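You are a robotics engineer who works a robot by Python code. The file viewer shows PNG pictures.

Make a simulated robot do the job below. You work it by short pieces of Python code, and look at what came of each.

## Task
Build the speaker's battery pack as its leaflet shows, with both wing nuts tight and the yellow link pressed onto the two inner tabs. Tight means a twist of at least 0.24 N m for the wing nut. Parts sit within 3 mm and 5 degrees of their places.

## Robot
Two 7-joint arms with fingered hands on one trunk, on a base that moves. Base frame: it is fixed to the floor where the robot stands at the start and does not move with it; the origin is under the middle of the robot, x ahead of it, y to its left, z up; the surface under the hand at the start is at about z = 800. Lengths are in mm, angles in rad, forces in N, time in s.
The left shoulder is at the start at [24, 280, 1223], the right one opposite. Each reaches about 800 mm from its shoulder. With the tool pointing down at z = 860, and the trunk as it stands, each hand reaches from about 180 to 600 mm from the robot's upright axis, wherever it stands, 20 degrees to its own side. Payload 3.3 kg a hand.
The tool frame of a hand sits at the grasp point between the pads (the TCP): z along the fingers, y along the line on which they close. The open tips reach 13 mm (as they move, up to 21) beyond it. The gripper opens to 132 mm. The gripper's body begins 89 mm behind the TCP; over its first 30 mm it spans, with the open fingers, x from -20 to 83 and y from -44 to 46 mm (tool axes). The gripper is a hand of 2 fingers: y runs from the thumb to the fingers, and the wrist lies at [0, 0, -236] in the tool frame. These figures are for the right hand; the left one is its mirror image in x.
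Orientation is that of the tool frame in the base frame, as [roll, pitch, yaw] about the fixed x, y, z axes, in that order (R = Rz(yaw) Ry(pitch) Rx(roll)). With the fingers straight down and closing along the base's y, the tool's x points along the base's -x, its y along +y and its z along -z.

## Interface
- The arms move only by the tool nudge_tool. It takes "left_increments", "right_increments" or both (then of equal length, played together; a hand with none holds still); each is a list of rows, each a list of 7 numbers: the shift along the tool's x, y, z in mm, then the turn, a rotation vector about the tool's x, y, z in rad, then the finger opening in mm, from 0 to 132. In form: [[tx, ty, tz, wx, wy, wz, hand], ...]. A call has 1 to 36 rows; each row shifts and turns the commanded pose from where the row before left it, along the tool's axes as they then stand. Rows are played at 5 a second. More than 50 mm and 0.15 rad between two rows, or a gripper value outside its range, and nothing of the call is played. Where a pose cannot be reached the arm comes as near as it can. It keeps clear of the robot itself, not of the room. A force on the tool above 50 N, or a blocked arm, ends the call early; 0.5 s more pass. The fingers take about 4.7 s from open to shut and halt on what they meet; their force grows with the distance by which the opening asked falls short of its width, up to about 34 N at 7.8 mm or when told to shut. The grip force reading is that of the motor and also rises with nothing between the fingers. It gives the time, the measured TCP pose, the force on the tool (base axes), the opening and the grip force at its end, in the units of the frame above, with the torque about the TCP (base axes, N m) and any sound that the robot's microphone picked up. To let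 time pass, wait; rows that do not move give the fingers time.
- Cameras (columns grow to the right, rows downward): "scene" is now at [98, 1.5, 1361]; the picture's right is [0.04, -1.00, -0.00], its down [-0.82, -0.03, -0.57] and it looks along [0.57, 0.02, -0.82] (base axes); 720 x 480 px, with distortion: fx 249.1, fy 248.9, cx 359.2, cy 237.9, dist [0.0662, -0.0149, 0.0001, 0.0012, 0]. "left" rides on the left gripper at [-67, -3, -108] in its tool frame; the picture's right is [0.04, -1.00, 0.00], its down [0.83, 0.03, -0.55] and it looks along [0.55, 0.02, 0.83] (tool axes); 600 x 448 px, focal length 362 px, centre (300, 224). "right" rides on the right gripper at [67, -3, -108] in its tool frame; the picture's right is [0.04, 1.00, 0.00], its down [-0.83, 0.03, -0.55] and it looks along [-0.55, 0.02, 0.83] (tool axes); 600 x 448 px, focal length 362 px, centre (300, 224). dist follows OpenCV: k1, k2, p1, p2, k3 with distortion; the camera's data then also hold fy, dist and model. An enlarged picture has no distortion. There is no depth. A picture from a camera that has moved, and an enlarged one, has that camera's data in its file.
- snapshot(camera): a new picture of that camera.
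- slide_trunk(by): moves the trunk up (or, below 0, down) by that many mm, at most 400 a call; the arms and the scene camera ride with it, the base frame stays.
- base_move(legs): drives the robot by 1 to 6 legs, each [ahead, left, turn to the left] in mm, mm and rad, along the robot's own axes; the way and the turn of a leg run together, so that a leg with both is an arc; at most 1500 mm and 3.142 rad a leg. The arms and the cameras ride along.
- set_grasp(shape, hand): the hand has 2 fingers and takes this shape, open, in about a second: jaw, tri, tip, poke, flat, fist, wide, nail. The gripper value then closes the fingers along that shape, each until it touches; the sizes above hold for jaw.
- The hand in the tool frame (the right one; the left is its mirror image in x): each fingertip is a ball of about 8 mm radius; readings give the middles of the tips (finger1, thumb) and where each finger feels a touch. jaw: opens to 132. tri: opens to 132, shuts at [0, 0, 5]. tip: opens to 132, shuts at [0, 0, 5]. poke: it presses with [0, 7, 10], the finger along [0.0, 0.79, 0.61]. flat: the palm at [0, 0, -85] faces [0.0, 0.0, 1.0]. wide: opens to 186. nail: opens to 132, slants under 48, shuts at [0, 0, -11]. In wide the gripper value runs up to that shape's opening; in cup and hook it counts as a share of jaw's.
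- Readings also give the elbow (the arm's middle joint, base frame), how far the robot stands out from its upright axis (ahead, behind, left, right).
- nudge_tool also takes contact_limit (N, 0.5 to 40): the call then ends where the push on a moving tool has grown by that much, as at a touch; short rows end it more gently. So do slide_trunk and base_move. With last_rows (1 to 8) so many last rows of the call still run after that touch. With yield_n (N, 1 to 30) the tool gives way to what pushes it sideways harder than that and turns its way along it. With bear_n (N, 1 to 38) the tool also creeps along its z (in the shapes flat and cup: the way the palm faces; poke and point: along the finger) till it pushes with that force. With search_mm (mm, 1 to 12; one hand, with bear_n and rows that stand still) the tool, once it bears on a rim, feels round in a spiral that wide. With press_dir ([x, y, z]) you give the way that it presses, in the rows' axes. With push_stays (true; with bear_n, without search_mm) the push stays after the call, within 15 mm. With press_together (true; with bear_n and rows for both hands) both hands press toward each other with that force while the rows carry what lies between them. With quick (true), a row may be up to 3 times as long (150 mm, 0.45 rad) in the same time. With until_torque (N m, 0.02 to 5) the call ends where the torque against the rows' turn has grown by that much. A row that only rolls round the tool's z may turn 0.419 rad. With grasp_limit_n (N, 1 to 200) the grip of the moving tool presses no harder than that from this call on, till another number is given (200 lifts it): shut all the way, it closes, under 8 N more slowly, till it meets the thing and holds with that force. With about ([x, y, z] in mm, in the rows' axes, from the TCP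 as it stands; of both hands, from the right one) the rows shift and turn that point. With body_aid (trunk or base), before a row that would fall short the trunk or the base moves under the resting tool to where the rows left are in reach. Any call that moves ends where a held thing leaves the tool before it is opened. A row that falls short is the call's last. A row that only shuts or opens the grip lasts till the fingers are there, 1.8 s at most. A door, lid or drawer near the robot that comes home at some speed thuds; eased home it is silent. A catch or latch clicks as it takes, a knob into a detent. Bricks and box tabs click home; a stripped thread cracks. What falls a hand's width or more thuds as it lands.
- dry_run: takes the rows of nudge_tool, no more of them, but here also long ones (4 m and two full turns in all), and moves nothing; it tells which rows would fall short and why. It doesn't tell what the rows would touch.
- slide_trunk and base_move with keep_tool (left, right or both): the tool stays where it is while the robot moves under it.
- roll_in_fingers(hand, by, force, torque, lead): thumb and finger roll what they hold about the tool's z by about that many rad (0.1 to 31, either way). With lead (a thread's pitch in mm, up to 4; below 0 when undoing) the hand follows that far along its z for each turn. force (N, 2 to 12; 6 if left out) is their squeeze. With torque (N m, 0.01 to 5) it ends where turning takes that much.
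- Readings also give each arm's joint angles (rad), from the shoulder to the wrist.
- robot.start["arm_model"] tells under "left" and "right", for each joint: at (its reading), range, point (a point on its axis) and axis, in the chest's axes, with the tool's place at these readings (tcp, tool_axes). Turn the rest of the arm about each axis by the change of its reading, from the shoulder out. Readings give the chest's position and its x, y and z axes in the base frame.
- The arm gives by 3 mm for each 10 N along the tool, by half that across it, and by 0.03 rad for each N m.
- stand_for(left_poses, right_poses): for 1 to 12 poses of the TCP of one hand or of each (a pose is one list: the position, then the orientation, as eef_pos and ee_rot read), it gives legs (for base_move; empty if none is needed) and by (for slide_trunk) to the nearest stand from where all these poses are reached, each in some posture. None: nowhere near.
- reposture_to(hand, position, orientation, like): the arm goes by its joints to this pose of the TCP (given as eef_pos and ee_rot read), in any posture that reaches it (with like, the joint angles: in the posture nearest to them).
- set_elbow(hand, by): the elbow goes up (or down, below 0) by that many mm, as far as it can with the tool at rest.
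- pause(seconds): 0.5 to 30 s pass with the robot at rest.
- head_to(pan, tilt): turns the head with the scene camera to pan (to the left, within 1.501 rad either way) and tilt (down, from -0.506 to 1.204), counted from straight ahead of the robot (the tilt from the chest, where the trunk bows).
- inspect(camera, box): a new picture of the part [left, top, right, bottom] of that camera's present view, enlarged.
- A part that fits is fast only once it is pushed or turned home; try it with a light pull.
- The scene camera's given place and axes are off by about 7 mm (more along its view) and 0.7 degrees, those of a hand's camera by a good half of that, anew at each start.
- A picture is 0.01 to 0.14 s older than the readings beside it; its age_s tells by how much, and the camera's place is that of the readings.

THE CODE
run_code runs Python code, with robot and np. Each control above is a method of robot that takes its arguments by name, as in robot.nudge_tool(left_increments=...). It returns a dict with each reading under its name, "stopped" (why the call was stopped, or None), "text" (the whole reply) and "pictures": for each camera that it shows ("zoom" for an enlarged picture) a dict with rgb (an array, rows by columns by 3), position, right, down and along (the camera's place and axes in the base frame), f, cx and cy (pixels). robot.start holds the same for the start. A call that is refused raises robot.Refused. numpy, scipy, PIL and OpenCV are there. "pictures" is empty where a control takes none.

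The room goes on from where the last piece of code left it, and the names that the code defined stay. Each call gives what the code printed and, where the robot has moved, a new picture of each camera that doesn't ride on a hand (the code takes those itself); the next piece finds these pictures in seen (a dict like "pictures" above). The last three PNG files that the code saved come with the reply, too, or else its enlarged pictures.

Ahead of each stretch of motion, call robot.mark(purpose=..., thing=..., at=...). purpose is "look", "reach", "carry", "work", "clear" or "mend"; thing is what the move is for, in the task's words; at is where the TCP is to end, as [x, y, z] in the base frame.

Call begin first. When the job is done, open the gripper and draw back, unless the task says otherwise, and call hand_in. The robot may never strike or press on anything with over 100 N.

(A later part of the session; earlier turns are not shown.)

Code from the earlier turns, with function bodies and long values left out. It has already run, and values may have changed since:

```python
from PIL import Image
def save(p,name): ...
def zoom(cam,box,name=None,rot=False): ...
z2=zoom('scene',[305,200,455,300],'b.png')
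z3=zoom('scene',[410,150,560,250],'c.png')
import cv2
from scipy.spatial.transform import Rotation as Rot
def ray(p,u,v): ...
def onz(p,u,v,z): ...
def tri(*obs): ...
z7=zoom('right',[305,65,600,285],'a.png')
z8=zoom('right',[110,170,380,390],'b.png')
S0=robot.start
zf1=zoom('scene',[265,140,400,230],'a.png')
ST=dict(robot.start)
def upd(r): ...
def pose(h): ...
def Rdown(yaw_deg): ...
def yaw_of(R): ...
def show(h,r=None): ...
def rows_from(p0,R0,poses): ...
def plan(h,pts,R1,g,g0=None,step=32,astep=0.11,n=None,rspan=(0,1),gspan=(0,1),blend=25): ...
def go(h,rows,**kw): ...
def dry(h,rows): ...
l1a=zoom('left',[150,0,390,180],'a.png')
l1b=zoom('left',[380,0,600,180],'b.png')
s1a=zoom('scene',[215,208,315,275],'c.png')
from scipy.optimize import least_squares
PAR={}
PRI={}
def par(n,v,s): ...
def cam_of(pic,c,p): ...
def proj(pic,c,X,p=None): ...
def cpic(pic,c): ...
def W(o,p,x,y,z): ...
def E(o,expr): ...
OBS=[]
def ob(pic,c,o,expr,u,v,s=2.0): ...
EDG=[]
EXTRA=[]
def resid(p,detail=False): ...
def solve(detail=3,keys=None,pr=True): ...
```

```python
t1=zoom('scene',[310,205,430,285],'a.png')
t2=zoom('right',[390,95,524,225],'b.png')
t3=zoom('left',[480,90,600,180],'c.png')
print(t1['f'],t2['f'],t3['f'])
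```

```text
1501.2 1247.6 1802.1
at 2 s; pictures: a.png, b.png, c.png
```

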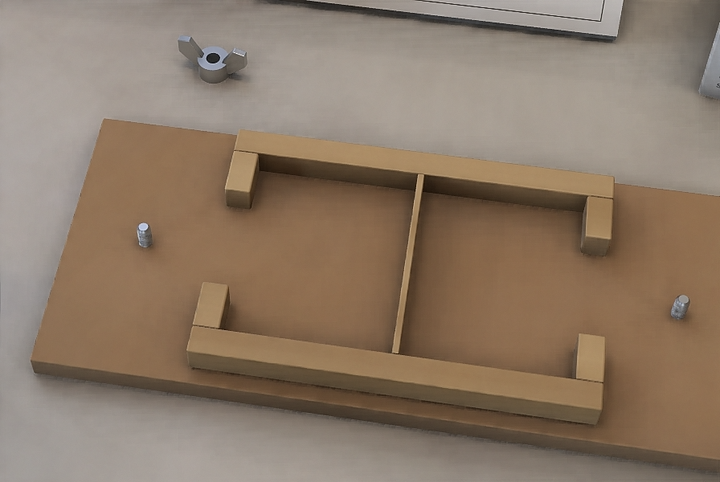

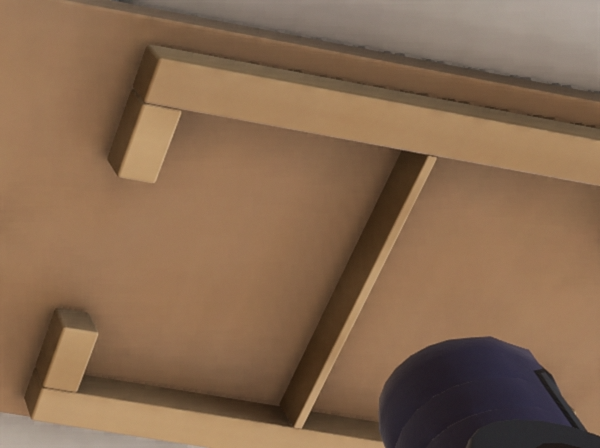

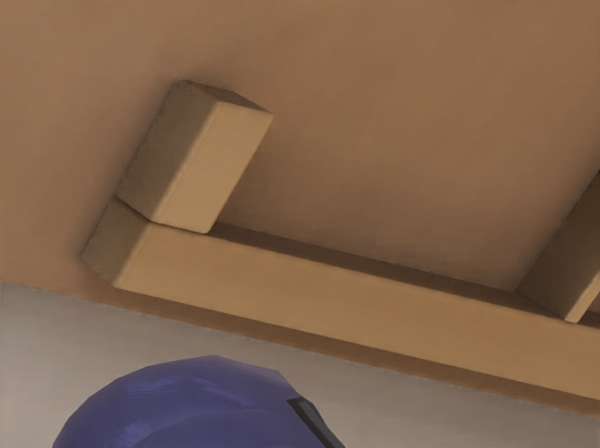

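```python
from scipy.ndimage import map_coordinates, gaussian_filter
par('ix',46,3);par('iy',73,3)
def edge(pic,c,o,ea,eb,n=6,rng=4,t=(0.12,0.88),s=1.0,thr=1.5,lst=None,mask=None):
    fa,fb=(E(o,ea),E(o,eb)) if isinstance(ea,str) else (ea,eb)
    im=pic.get('_g')
    if im is None: im=pic['_g']=gaussian_filter(np.asarray(pic['rgb']).astype(float),(0.8,0.8,0))
    A,B=fa(PAR),fb(PAR);a,b=proj(pic,c,np.array([A,B]));d=(b-a)/np.linalg.norm(b-a);nn=np.array([-d[1],d[0]])
    uv=[];H,Wd=im.shape[:2]
    for tt in np.linspace(*t,n):
        q=proj(pic,c,A+(B-A)*tt)[0]
        if not(rng+3<q[0]<Wd-rng-3 and rng+3<q[1]<H-rng-3): continue
        if mask and mask(*q): continue
        ks=np.arange(-rng-1,rng+1.01,0.25)
        pts=q[None,None]+ks[:,None,None]*nn+np.arange(-3,4)[None,:,None]*d
        prof=np.stack([map_coordinates(im[...,k],[pts[...,1],pts[...,0]],order=1).mean(1) for k in range(3)],1)
        g=np.linalg.norm(prof[4:]-prof[:-4],axis=1);kk=ks[2:-2];i=g.argmax()
        if g[i]<thr or i<2 or i>len(g)-3: continue
        w=np.clip(g-0.7*g[i],0,None)*(abs(kk-kk[i])<2);uv.append(q+nn*(w@kk/w.sum()))
    if uv: (EDG if lst is None else lst).append((pic,c,fa,fb,np.array(uv),s,f'{o}:{ea}|{eb}'))
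def overlay(pic,c,name,extra=(),lst=None):
    im=np.ascontiguousarray(np.asarray(pic['rgb']).astype(np.uint8)).copy();k=2
    im=cv2.resize(im,None,fx=k,fy=k,interpolation=cv2.INTER_CUBIC)
    T=lambda q:tuple(np.round(((np.array(q)+.5)*k-.5)*16).astype(int).tolist())
    for p_,c_,fa,fb,uvs,s,l in (EDG if lst is None else lst):
        if p_ is pic:
            a,b=proj(pic,c,np.array([fa(PAR),fb(PAR)]));cv2.line(im,T(a),T(b),(0,255,0),1,cv2.LINE_AA,4)
            for q in uvs: cv2.circle(im,T(q),32,(255,0,0),-1,cv2.LINE_AA,4)
    for A,B in extra:
        a,b=proj(pic,c,np.array([A,B]));cv2.line(im,T(a),T(b),(0,255,255),1,cv2.LINE_AA,4)
    Image.fromarray(im).save(name)
def tray_edges(pic,c,mask=None,**kw):
    h='bt+fh'
    L=[]
    for sx in('-',''):
        for sy_ in('-',''):
            L+= [(f'{sx}ix,{sy_}4,{h}',f'{sx}ix,{sy_}iy,{h}',4),(f'{sx}fx,0,{h}',f'{sx}fx,{sy_}fy,{h}',3),
                 (f'{sx}gx,{sy_}iy,{h}',f'{sx}ix,{sy_}iy,{h}',3),(f'{sx}gx,{sy_}fy,{h}',f'{sx}fx,{sy_}fy,{h}',2)]
        L+=[(f'-ix,{sx}dv,{h}',f'ix,{sx}dv,{h}',5),(f'{sx}bx,-by,bt',f'{sx}bx,-100,bt',3),(f'{sx}bx,by,bt',f'{sx}bx,100,bt',3),(f'-bx,{sx}by,bt',f'bx,{sx}by,bt',5)]
    for a,b,n in L: edge(pic,c,'T',a,b,n,rng=3,t=(0.2,0.8),mask=mask,**kw)
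def box_sil(o,pic,c,**kw):
    # silhouette edges of a battery
    C=cam_of(pic,c,PAR)[0]
    ex=lambda s:f"{s[0]}*BL,{s[1]}*BW,{(s[2]+1)//2}*BH"
    ctr=E(o,'0,0,BH/2')(PAR)
    def vis(ax,sg):
        s=[0,0,0];s[ax]=sg
        X=E(o,f"{s[0]}*BL,{s[1]}*BW,{(s[2]+1)/2}*BH")(PAR);return (C-X)@(X-ctr)>0
    for ax in range(3):
        i,j=[k for k in range(3) if k!=ax]
        for si in(-1,1):
            for sj in(-1,1):
                if vis(i,si)!=vis(j,sj):
                    a=[0,0,0];a[i]=si;a[j]=sj;b=list(a);a[ax]=-1;b[ax]=1
                    edge(pic,c,o,ex(a),ex(b),**kw)
for i,o in enumerate(OBS):
    if 'fw' in o[5]:
        e=o[5][2:].replace('-fx+fw','-ix').replace('fx-fw','ix').replace('fy-fw','iy');OBS[i]=(o[0],o[1],E('T',e),o[3],3.0,'T:'+e)
PRI['BL']=(44.75,.2);PRI['BW']=(34.75,.2);PRI['by']=(150,.4);PRI['zt']=(800,3)
fing=lambda u,v: u>345 and v>250
for it in range(2):
    EDG.clear()
    tray_edges(t1,'scene');tray_edges(z2,'scene');tray_edges(z7,'right',mask=fing);tray_edges(t2,'right',mask=lambda u,v:u>370 and v>325);tray_edges(l1b,'left');tray_edges(t3,'left',s=1.5)
    box_sil('A',l1a,'left');box_sil('A',s1a,'scene');box_sil('B',z8,'right')
    solve(3 if it else 0,pr=it)
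overlay(t1,'scene','a.png');overlay(l1a,'left','b.png');overlay(t2,'right','c.png')
```

```text
scene_t0=-0.1375±2.5; scene_r0=0.007536±0.002; scene_t1=-0.08768±2.3; scene_r1=-0.003381±0.0028; scene_t2=2.386±2.5; scene_r2=0.009299±0.0036; left_t0=-1.248±2.3; left_r0=-0.004323±0.0018; left_t1=2.879±2.6; left_r1=0.002504±0.0027; left_t2=-0.7344±2.2; left_r2=0.006127±0.0039; right_t0=-1.57±2.2; right_r0=0.0004256±0.0029; right_t1=0.3437±2.3; right_r1=-0.006439±0.0029; right_t2=2.283±2.5; right_r2=-0.006568±0.0037; zt=799.6±2.1; Tx=448.1±2.5; Ty=-29.57±2.1; Ta=-0.1338±0.0044; bx=65.19±0.19; by=150.2±0.34; bt=11.41±0.48; fx=58.12±0.16; fy=84.16±0.21; fw=12±3; fh=14.11±0.19; gx=24.38±0.58; dv=1.311±0.076; sy=115.3±0.49; sh=12.76±0.75; BL=44.59±0.13; BW=34.72±0.092; BH=100.7±0.42; tx=-35.33±0.21; ty=22.12±0.16; ts=7.09±0.11; Ax=439.9±2.7; Ay=262.4±2.2; Aa=0.1823±0.0047; Bx=593.9±2.7; By=-218.7±2.4; Ba=-0.3513±0.0061; Sx=614.5±3; Sy=-324.7±2.6; Sa=1.453±0.0055; sw=21.78±0.3; sl=75.38±0.63; se=137.7±0.89; sH=104.5±0.76; ix=45.95±0.13; iy=73.11±0.18
right T:-bx,-by,bt [85. 41.] [0.157 3.511]
left T:-ix,0,bt+fh [589. 383.] [-5.575  1.601]
left A:BL,-BW,BH [437.  50.] [-0.774  3.116]
left A:1*BL,1*BW,0*BH|1*BL,1*BW,1*BH [-0.299 -0.272 -0.035  0.086 -3.493  0.04 ]
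right B:-1*BL,-1*BW,0*BH|1*BL,-1*BW,0*BH [-3.411  0.579 -2.957  0.207 -0.113]
right B:-1*BL,-1*BW,0*BH|-1*BL,1*BW,0*BH [ 0.424  0.459  0.298  0.213 -4.064]
at 2 s; pictures: a.png, b.png, c.png
```

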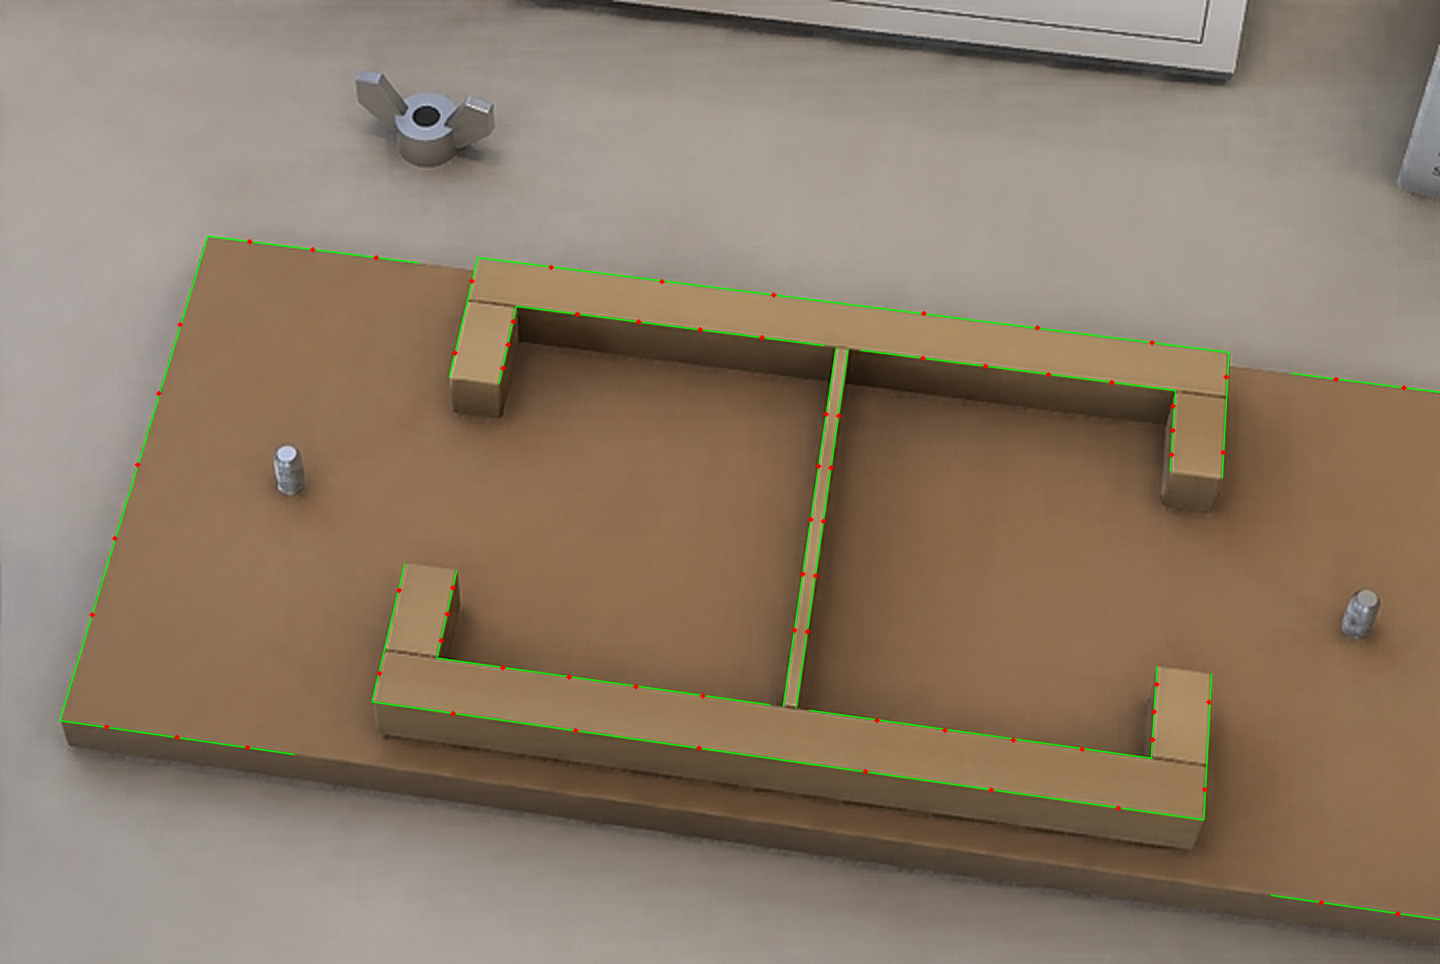

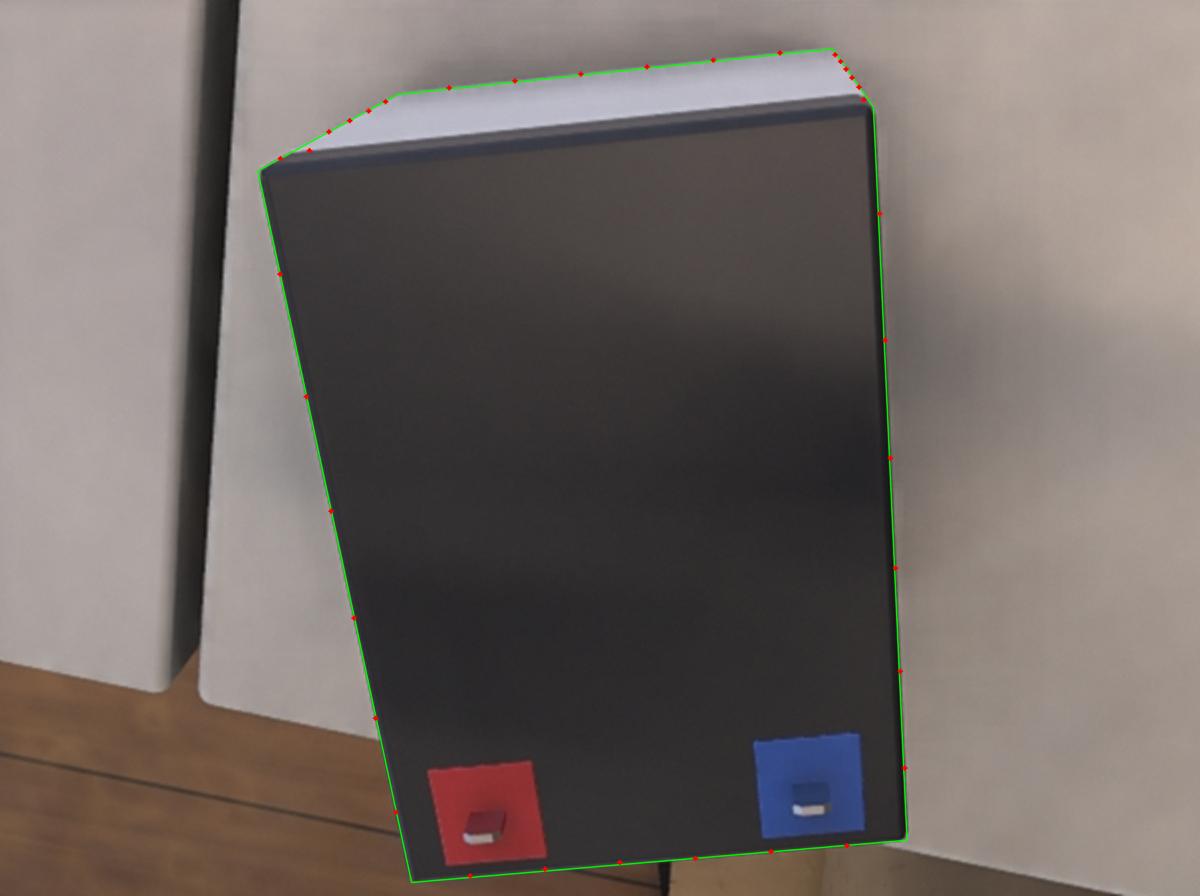

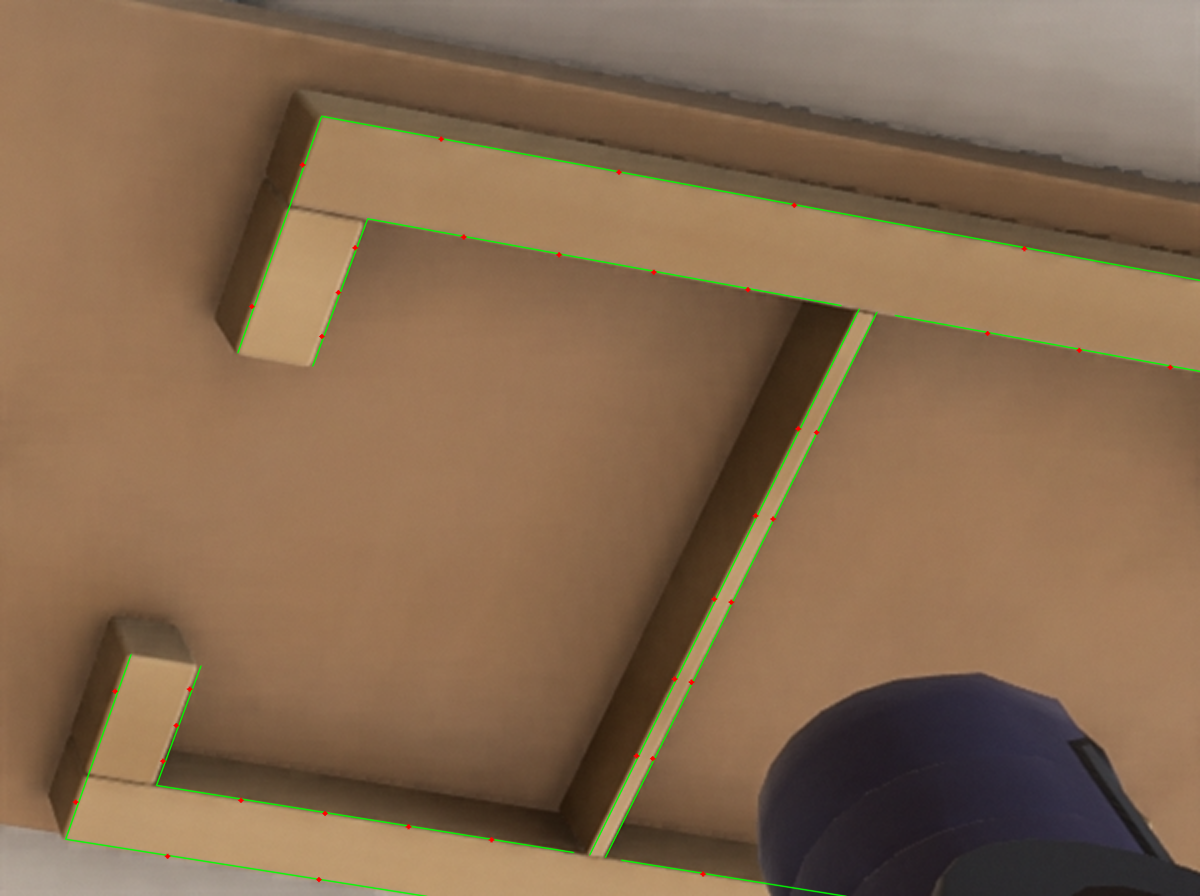

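```python
def mont(ps,name,cols=2):
    ims=[np.asarray(p['rgb']).astype(np.uint8) if isinstance(p,dict) else p for p in ps]
    h=max(i.shape[0] for i in ims);w=max(i.shape[1] for i in ims);rws=(len(ims)+cols-1)//cols
    M=np.zeros((h*rws,w*cols,3),np.uint8)
    for k,i in enumerate(ims): M[k//cols*h:k//cols*h+i.shape[0],k%cols*w:k%cols*w+i.shape[1]]=i
    Image.fromarray(M).save(name)
def tips_w(h):
    p,R=pose(h);return p+R.apply(np.array(ST[h+'_fingertips']))
def draw_tips(pic,c,h,gam=0.7):
    im=np.ascontiguousarray((255*(np.asarray(pic['rgb'])/255.)**gam).astype(np.uint8))
    o,Rm=cam_of(pic,c,PAR)
    for X in tips_w(h):
        d=(X-o)/np.linalg.norm(X-o);a=np.cross(d,[0,1,0]);a/=np.linalg.norm(a);b=np.cross(d,a)
        for t in np.linspace(0,6.283,40):
            q=proj(pic,c,X+8*(a*np.cos(t)+b*np.sin(t)))[0];cv2.circle(im,(int(round(q[0])),int(round(q[1]))),1,(0,255,0),-1)
    return im
fl1=zoom('left',[0,170,200,320]);fl2=zoom('left',[400,150,600,300])
fr1=zoom('right',[0,165,200,315]);fr2=zoom('right',[400,185,600,335])
fs1=zoom('scene',[170,130,295,213]);fs2=zoom('scene',[445,160,585,253])
HP1={h:pose(h) for h in('left','right')}
mont([draw_tips(fl1,'left','left'),draw_tips(fl2,'left','left')],'a.png')
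mont([draw_tips(fr1,'right','right'),draw_tips(fr2,'right','right')],'b.png')
mont([draw_tips(fs1,'scene','left'),draw_tips(fs2,'scene','right')],'c.png')
```

```text
at 2 s; pictures: a.png, b.png, c.png
```

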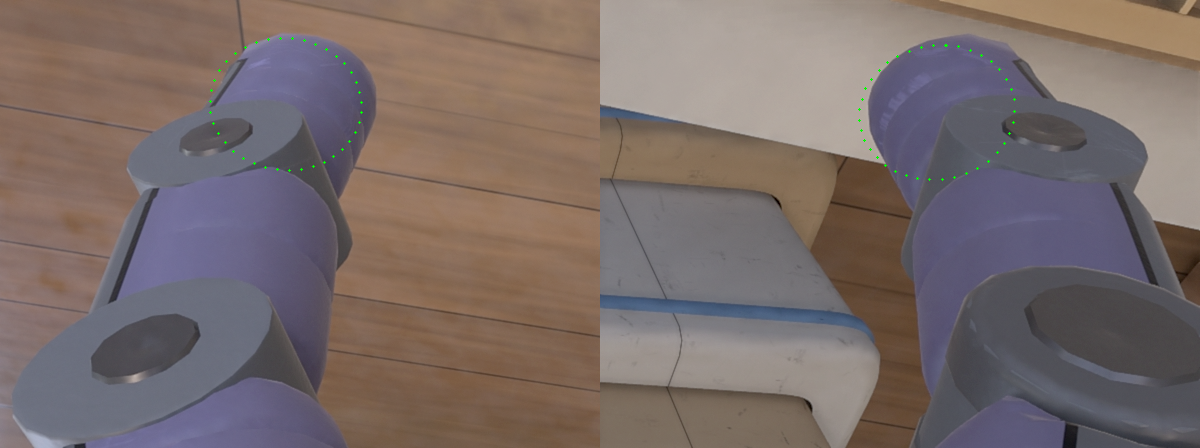

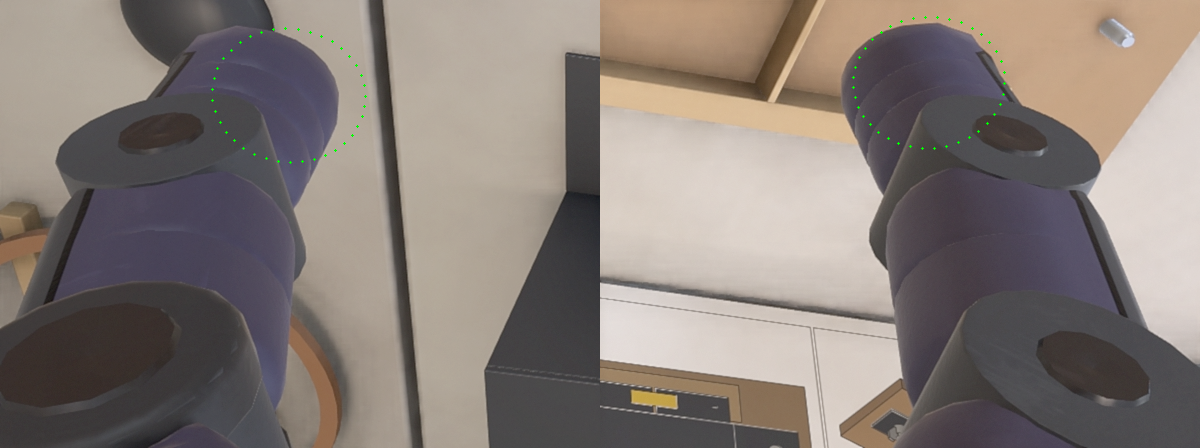

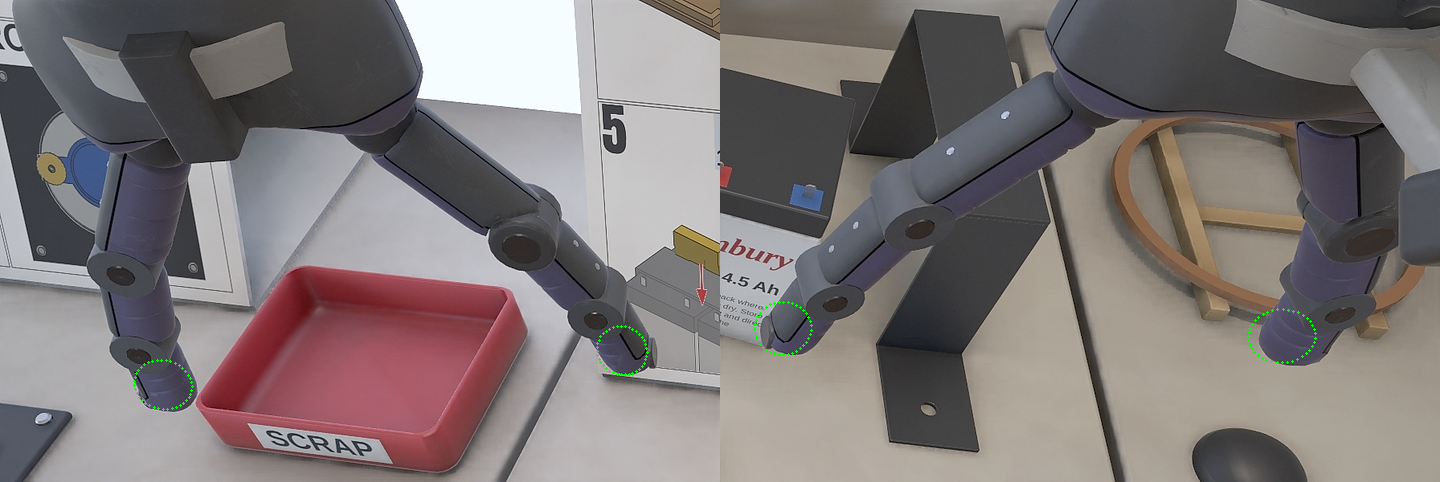

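```python
for n,(x,y,z) in dict(fd=(10,75,-15),fm=(11,70,-38),td=(10,-75,-15),tm=(12,-68,-42)).items():
    par(n+'_x',x,2);par(n+'_y',y,10);par(n+'_z',z,10)
def hub(pic,c,ps,n,side,u,v,s):
    p0,R0=ps;M=R0.as_matrix()
    OBS.append((pic,c,lambda p:p0+M@np.array([side*p[n+'_x'],p[n+'_y'],p[n+'_z']]),np.array([u,v],float),s,'hub '+n))
Lp,Rp=HP1['left'],HP1['right'];L0p=(np.array(S0['left_eef_pos']),Rot.from_euler('xyz',S0['left_ee_rot']))
tl,trr=tips_w('left'),tips_w('right')
uL=(proj(fl1,'left',tl[0])[0,0]+13+proj(fl2,'left',tl[1])[0,0]+8)/2
uR=(proj(fr2,'right',trr[0])[0,0]-11+proj(fr1,'right',trr[1])[0,0]-28)/2
EXTRA.append(lambda p:[((proj(fl1,'left',tl[0],p)[0,0]+proj(fl2,'left',tl[1],p)[0,0])/2-uL)/5,((proj(fr2,'right',trr[0],p)[0,0]+proj(fr1,'right',trr[1],p)[0,0])/2-uR)/5])
hub(fl1,'left',Lp,'fd',-1,216,134,4);hub(fl1,'left',Lp,'fm',-1,146,345,4);hub(fl2,'left',Lp,'td',-1,444,129,4)
hub(fr1,'right',Rp,'td',1,161,131,4);hub(fr1,'right',Rp,'tm',1,88,354,6);hub(fr2,'right',Rp,'fd',1,412,132,4);hub(fr2,'right',Rp,'fm',1,494,366,4)
for n,u,v in[('fm',120,275),('fd',138,356),('tm',520,249),('td',595,320)]: hub(fs1,'scene',Lp,n,1,u,v,2)
for n,u,v in[('fm',201,230),('fd',117,304),('tm',651,241),('td',623,314)]: hub(fs2,'scene',Rp,n,1,u,v,2)
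for n,u,v in[('fm',106,291),('fd',93,374),('tm',581,303),('td',626,384)]: hub(zf1,'scene',L0p,n,1,u,v,2)
solve(3)
```

```text
scene_t0=-2.947±0.86; scene_r0=0.0101±0.0016; scene_t1=1.257±1.3; scene_r1=-0.002675±0.0011; scene_t2=3.235±1.6; scene_r2=0.008706±0.0009; left_t0=-2.665±0.59; left_r0=-0.004401±0.0017; left_t1=2.575±1.1; left_r1=0.0006338±0.0014; left_t2=-1.118±1.7; left_r2=0.004154±0.0014; right_t0=-0.2593±0.56; right_r0=-0.005084±0.0017; right_t1=-1.502±1.1; right_r1=-0.003246±0.0014; right_t2=3.539±1.7; right_r2=-0.00602±0.0011; zt=799.8±1.9; Tx=448.6±0.47; Ty=-27.21±0.54; Ta=-0.1331±0.0012; bx=65.24±0.14; by=150.1±0.18; bt=11.08±0.44; fx=58.16±0.11; fy=84.12±0.13; fw=12±3; fh=14.04±0.18; gx=24.35±0.58; dv=1.31±0.076; sy=115.3±0.43; sh=12.82±0.74; BL=44.65±0.1; BW=34.73±0.07; BH=100.3±0.33; tx=-35.45±0.2; ty=22.13±0.15; ts=7.096±0.11; Ax=440±0.37; Ay=264.5±0.55; Aa=0.1837±0.002; Bx=594.4±0.78; By=-216.1±0.69; Ba=-0.3489±0.0044; Sx=615.1±1; Sy=-322.2±0.9; Sa=1.451±0.0036; sw=21.75±0.3; sl=75.7±0.62; se=138±0.86; sH=104.2±0.74; ix=45.99±0.091; iy=73.08±0.11; fd_x=9.559±0.54; fd_y=69.94±0.63; fd_z=-17.07±2; fm_x=10.11±0.57; fm_y=58.44±0.63; fm_z=-48.82±2; td_x=9.831±0.59; td_y=-71.21±0.67; td_z=-16.7±2; tm_x=11.18±0.72; tm_y=-58.16±0.69; tm_z=-48.38±2
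right T:-bx,-by,bt [85. 41.] [0.355 3.359]
left T:-ix,0,bt+fh [589. 383.] [-5.285  1.743]
left hub fm [146. 345.] [-3.906  1.621]
left hub td [444. 129.] [5.182 2.869]
right hub fm [494. 366.] [-3.429 -2.026]
scene hub fm [106. 291.] [-1.554  3.244]
scene hub fd [ 93. 374.] [-1.286  4.12 ]
scene hub tm [581. 303.] [-2.492  3.333]
scene hub td [626. 384.] [-2.637  5.204]
left A:1*BL,1*BW,0*BH|1*BL,1*BW,1*BH [ 0.035  0.016  0.204  0.27  -3.37   0.094]
right B:-1*BL,-1*BW,0*BH|1*BL,-1*BW,0*BH [-3.853  0.151 -3.371 -0.193 -0.5  ]
right B:-1*BL,-1*BW,0*BH|-1*BL,1*BW,0*BH [ 0.252  0.352  0.255  0.233 -3.919]
at 2 s; pictures: none, as the robot has not moved
```

```python
robot.mark(purpose='reach',thing='left battery',at=[440,264.8,875])
rows=plan('left',[[440,264.8,960],[440,264.8,875]],Rdown(10.5),92,g0=132,step=26)
r=go('left',rows)
L2=robot.snapshot(camera='left')['pictures']['left']; save(L2,'a.png')
s2=zoom('scene',[195,170,335,280],'b.png')
```

```text
left t 4.5 pos [442.6 257.3 894. ] yaw 10.43 z [ 0.042 -0.108 -0.993] F [2.0, 3.8, 40.6] T [-3.48, -0.5, 0.13] w 101.3 gf 27.3 tips [[0.1, 51.9, 5.2], [-0.5, -82.9, -3.8]] stop None
at 5 s; pictures: scene, a.png, b.png
```

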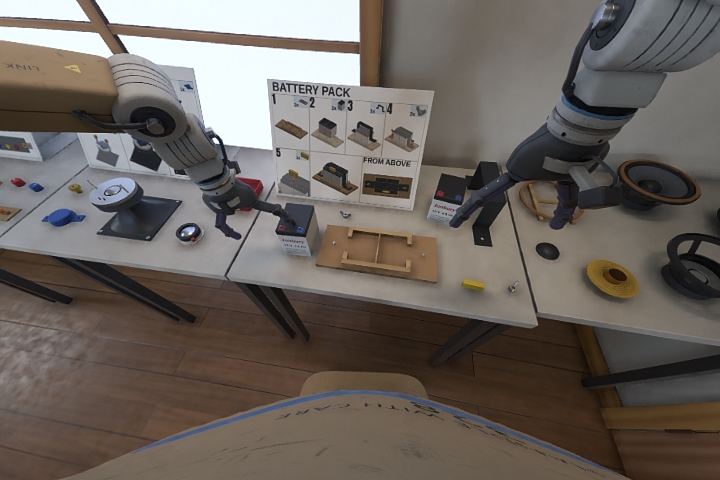

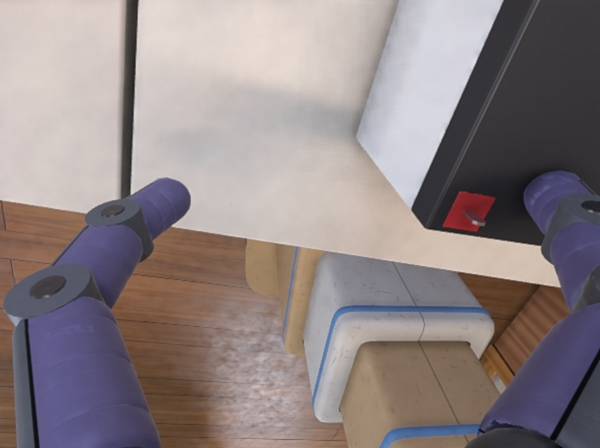

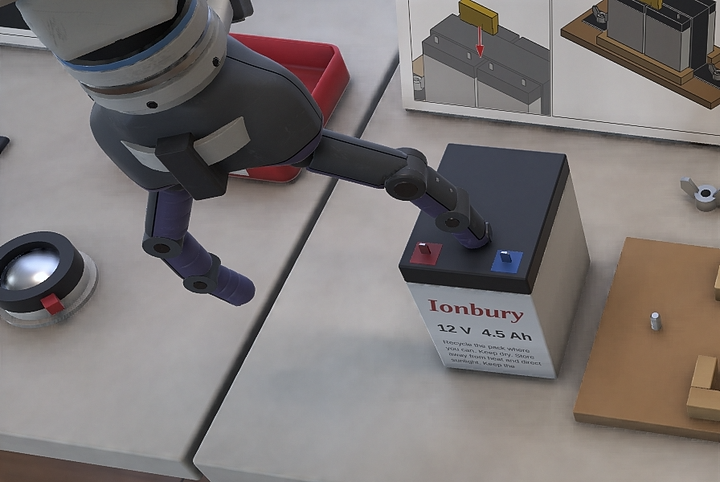

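```python
print(r['text'])
cs=cpic(s2,'scene')
Q={k:onz(cs,u,v,900.3) for k,(u,v) in dict(NL=(399,266),FL=(448,143),FR=(567,153),NR=(528,279)).items()}
print(Q,np.mean(list(Q.values()),0))
print(onz(cs,443,368,800),onz(cs,556,378,800))
print('stud',onz(cs,655,315,823.7),E('T','0,sy,bt+sh')(PAR),'corner',onz(cs,573,413,811),E('T','-bx,by,bt')(PAR))
```

```text
t: 4.5
left_eef_pos: [442.6, 257.3, 894.0]
left_ee_rot: [-3.027, 0.022, -2.957]
left_contact_force: [2.0, 3.8, 40.6]
left_ft_torque: [-3.48, -0.5, 0.13]
left_gripper_width: 101.3
left_finger_force: 27.3
left_shape: jaw
left_fingertips: [[0.1, 51.9, 5.2], [-0.5, -82.9, -3.8]]
left_touch: [-, [1.3, -87.1, 2.2]]
left_joint angles: [1.873, 0.525, -2.199, 1.583, -0.967, 0.255, -1.892]
left_elbow: [281.7, 406.8, 1281.8]
right_eef_pos: [351.0, -209.9, 1053.8]
right_ee_rot: [-3.141, -0.001, -3.141]
right_contact_force: [0.0, -0.3, -0.5]
right_ft_torque: [0.02, -0.04, -0.04]
right_gripper_width: 132.2
right_finger_force: 0.1
right_shape: jaw
right_fingertips: [[0.4, 74.4, 5.3], [0.0, -74.3, 5.3]]
right_joint angles: [2.145, 0.499, -1.77, 1.953, -1.459, 0.478, 1.431]
right_elbow: [254.6, -392.7, 1361.0]
left joints allow a turn about the tool's z of: [1.222, -5.061]
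trunk travel left (down, up): [-504.0, 257.0]
robot x, y, heading: [0.8, -1.3, -0.002]
stands out: [529.0, 280.0, 482.0, 457.0]
chest position: [6.5, -0.3, 1222.1]
chest axes: [[0.9998, 0.0, -0.0197], [0.0, 1.0, 0.0002], [0.0197, -0.0002, 0.9998]]
head pan, tilt: [0.037, 0.956]
{'NL': array([438.741, 212.927, 900.3  ]), 'FL': array([527.729, 204.838, 900.3  ]), 'FR': array([521.566, 135.337, 900.3  ]), 'NR': array([431.95 , 143.485, 900.3  ])} [479.997 174.147 900.3  ]
[438.106 214.393 800.   ] [432.881 145.382 800.   ]
stud [463.693  86.774 823.7  ] [463.909  87.111 823.704] corner [403.131 129.538 811.   ] [403.856 130.175 810.888]
at 5 s; pictures: none, as the robot has not moved
```

```python
robot.mark(purpose='mend',thing='left battery',at=[440,264,945])
r=go('left',[[0,0,-15,0,0,0,105],[0,0,-30,0,0,0,105],[0,0,-25,0,0,0,105]])
s3=zoom('scene',[250,185,370,265],'a.png')
```

```text
left t 6.5 pos [435.6 264.9 945.6] yaw 10.63 z [ 0.005 -0.002 -1.   ] F [0.3, -0.6, 0.4] T [0.02, -0.02, -0.01] w 103.5 gf 0.1 tips [[0.1, 60.1, 5.2], [0.1, -60.9, 4.7]] stop None
at 6 s; pictures: scene, a.png
```

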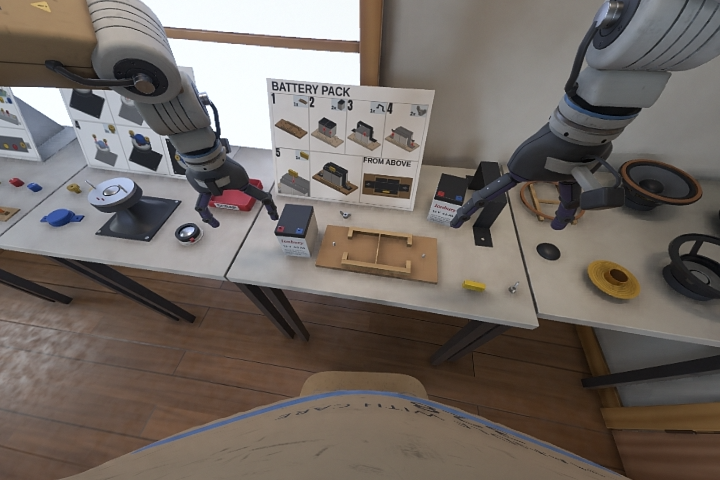

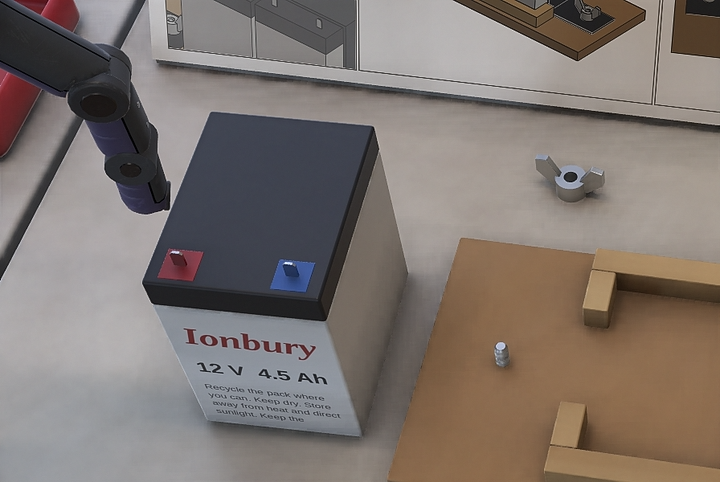

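```python
def fitobj(o,pics,init,dof='xya',pts=(),rng=(6,3),sil=None):
    # fit one object's pose with cameras fixed
    for k,v in init.items(): PAR[o+k]=float(v)
    keys=[o+k for k in dof]
    for rg in rng:
        L=[]
        for pic,c,mask in pics: (sil or box_sil)(o,pic,c,rng=rg,lst=L,mask=mask)
        def f(x):
            p={**PAR,**dict(zip(keys,x))};out=[]
            for pic,c,fa,fb,uvs,s,l in L:
                a,b=proj(pic,c,np.array([fa(p),fb(p)]),p);d=(b-a)/np.linalg.norm(b-a);out+=list((uvs-a)@np.array([-d[1],d[0]])/s)
            for pic,c,e,u,v in pts: out+=list((proj(pic,c,E(o,e)(p),p)[0]-[u,v])/1.5)
            return np.array(out)
        s=least_squares(f,[PAR[k] for k in keys],loss='soft_l1',x_scale=[0.02 if k in 'apq' else 1 for k in dof])
        PAR.update(dict(zip(keys,map(float,s.x))))
    print(o,{k:round(np.degrees(PAR[o+k]) if k in 'apq' else PAR[o+k],2) for k in dof},'med',np.median(abs(s.fun)).round(2),len(s.fun))
    return L
def W(o,p,x,y,z):
    a=p[o+'a'];c,s=np.cos(a),np.sin(a)
    if o+'p' in p:
        x,y,z=cv2.Rodrigues(np.array([p[o+'p'],p[o+'q'],0.]))[0]@np.array([x,y,z],float)
    return np.array([p[o+'x']+c*x-s*y,p[o+'y']+s*x+c*y,p['zt']+z+p.get(o+'z',0)])
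Ls=fitobj('C',[(s3,'scene',None)],dict(x=480,y=174.3,a=np.radians(-5.2)))
robot.mark(purpose='reach',thing='left battery',at=[PAR['Cx'],PAR['Cy'],928])
r=go('left',plan('left',[[PAR['Cx'],PAR['Cy'],945],[PAR['Cx'],PAR['Cy'],928]],Rdown(np.degrees(PAR['Ca'])),100,step=28))
s4=zoom('scene',[240,175,360,265],'a.png');L4=robot.snapshot(camera='left')['pictures']['left']
Ls=fitobj('C',[(L4,'left',None)],{});overlay(L4,'left','b.png',lst=Ls)
```

```text
C {'x': 478.71, 'y': 176.01, 'a': np.float64(-5.28)} med 0.19 36
left t 8.1 pos [478.9 173.4 926.4] yaw -5.42 z [-0.005  0.006 -1.   ] F [0.8, 0.3, 0.0] T [0.01, 0.01, 0.01] w 98.4 gf 0.0 tips [[-0.9, 58.0, 5.2], [0.3, -58.0, 3.9]] stop None
C {'x': 478.62, 'y': 176.08, 'a': np.float64(-5.44)} med 0.16 35
at 8 s; pictures: scene, a.png, b.png
```

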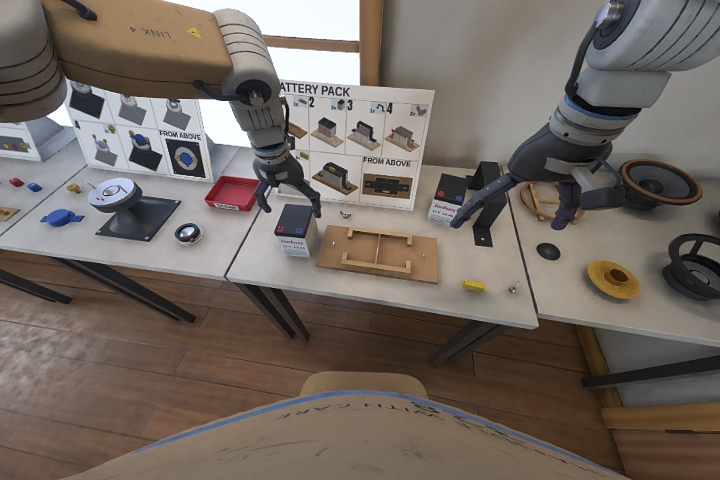

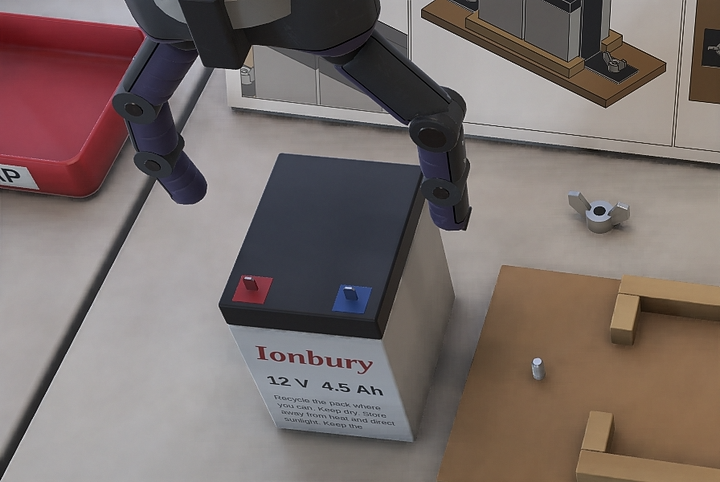

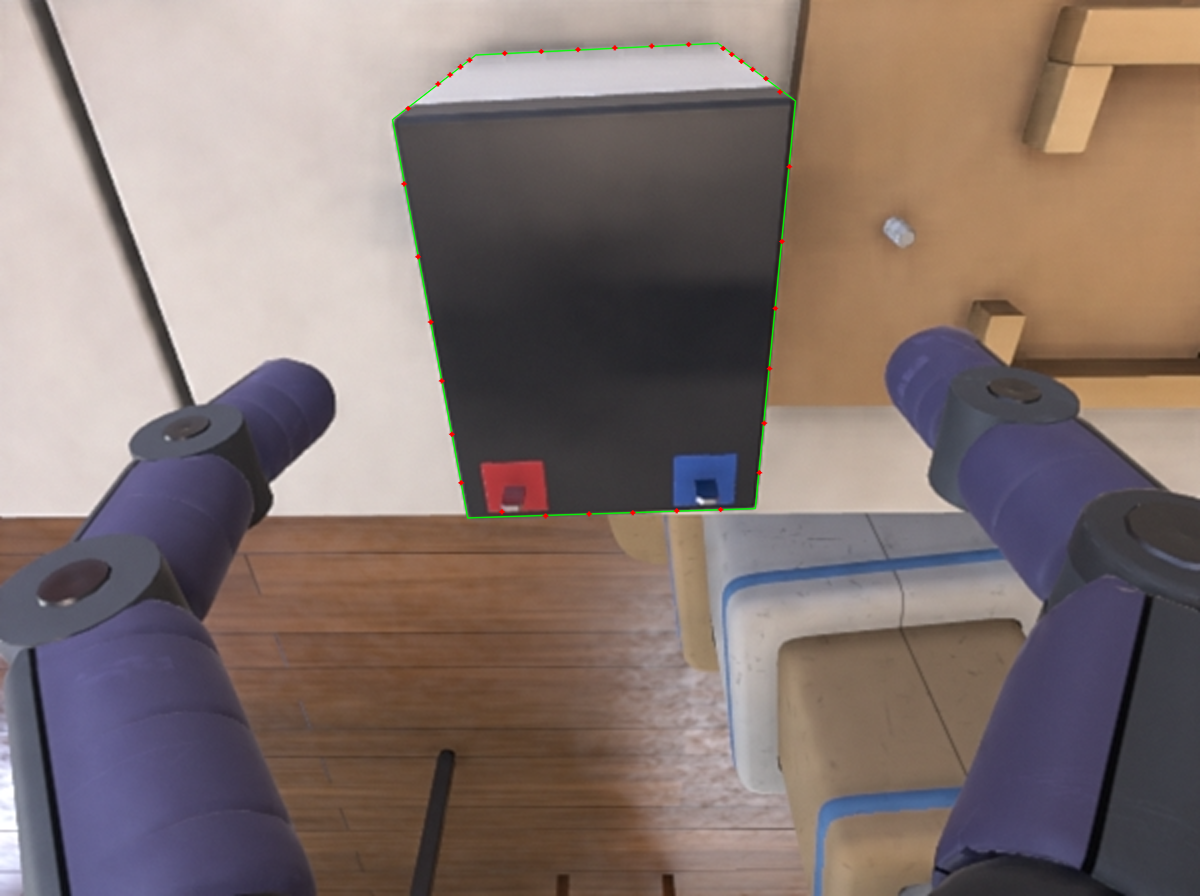

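```python
robot.mark(purpose='reach',thing='left battery',at=[478.6,176,876])
r=go('left',plan('left',[[478.6,176,876]],Rdown(-5.4),86,g0=100,step=20),contact_limit=8)
L5=robot.snapshot(camera='left')['pictures']['left']
Ls=fitobj('C',[(L5,'left',None)],{});overlay(L5,'left','b.png',lst=Ls)
```

```text
left t 10.6 pos [478.  176.6 878.9] yaw -5.31 z [ 0.002 -0.002 -1.   ] F [-0.2, -0.9, -0.2] T [-0.02, 0.0, -0.03] w 85.0 gf 0.1 tips [[-0.4, 50.7, 4.9], [-0.4, -50.8, 4.7]] stop None
C {'x': 479.39, 'y': 175.26, 'a': np.float64(-4.96)} med 0.33 28
at 11 s; pictures: scene, b.png
```

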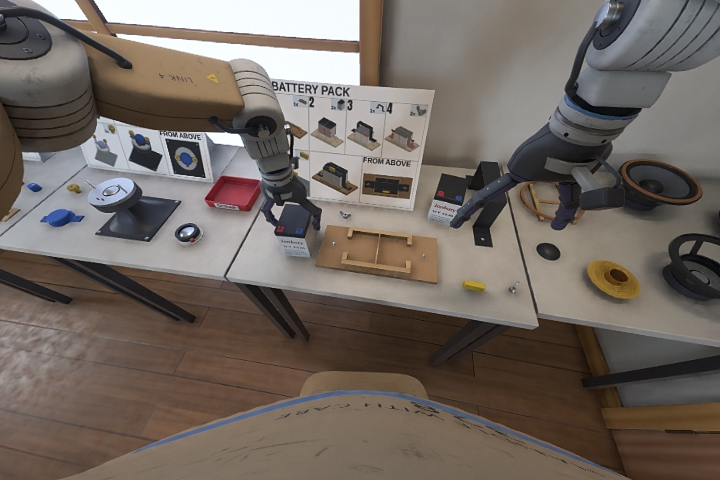

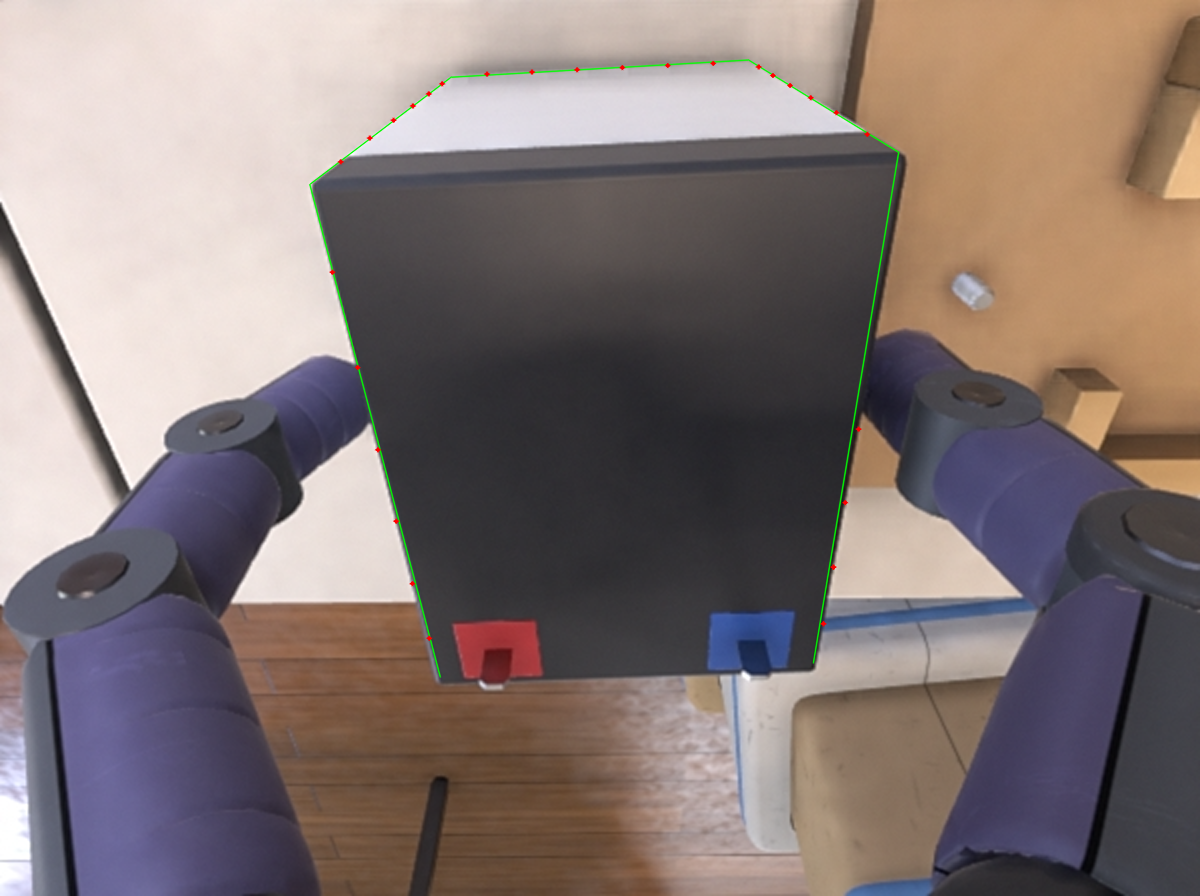

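```python
robot.mark(purpose='reach',thing='left battery',at=[478.6,176,877])
r=go('left',[[0,0,0,0,0,0,0]]);print(ST.get('left_touch'))
L6=robot.snapshot(camera='left')['pictures']['left'];G6=pose('left')
if ST['left_finger_force']>20 and 60<ST['left_gripper_width']<76:
    robot.mark(purpose='carry',thing='left battery',at=[478,176,922])
    r=go('left',[[0,0,-6,0,0,0,0],[0,0,-12,0,0,0,0],[0,0,-16,0,0,0,0],[0,0,-14,0,0,0,0]]);print(ST.get('left_touch'))
L7=robot.snapshot(camera='left')['pictures']['left'];G7=pose('left');s7=zoom('scene',[235,175,355,265],'a.png');mont([L6,L7],'b.png')
```

```text
left t 12.3 pos [478.9 176.8 877.3] yaw -5.31 z [ 0.002 -0.002 -1.   ] F [0.0, 0.6, 0.4] T [0.04, 0.0, 0.02] w 61.7 gf 33.8 tips [[-0.1, 38.3, 5.2], [-0.3, -40.7, 4.1]] stop None
[[0.3, 34.1, 4.5], [-0.6, -35.8, 3.9]]
left t 13.5 pos [479.2 177.3 927. ] yaw -5.31 z [ 0.002 -0.002 -1.   ] F [-0.6, 0.1, -15.0] T [0.04, -0.03, 0.03] w 61.9 gf 33.8 tips [[-0.1, 38.3, 5.2], [-0.3, -40.7, 4.1]] stop None
[[0.3, 33.4, 4.5], [-0.4, -36.8, 3.7]]
at 14 s; pictures: scene, a.png, b.png
```

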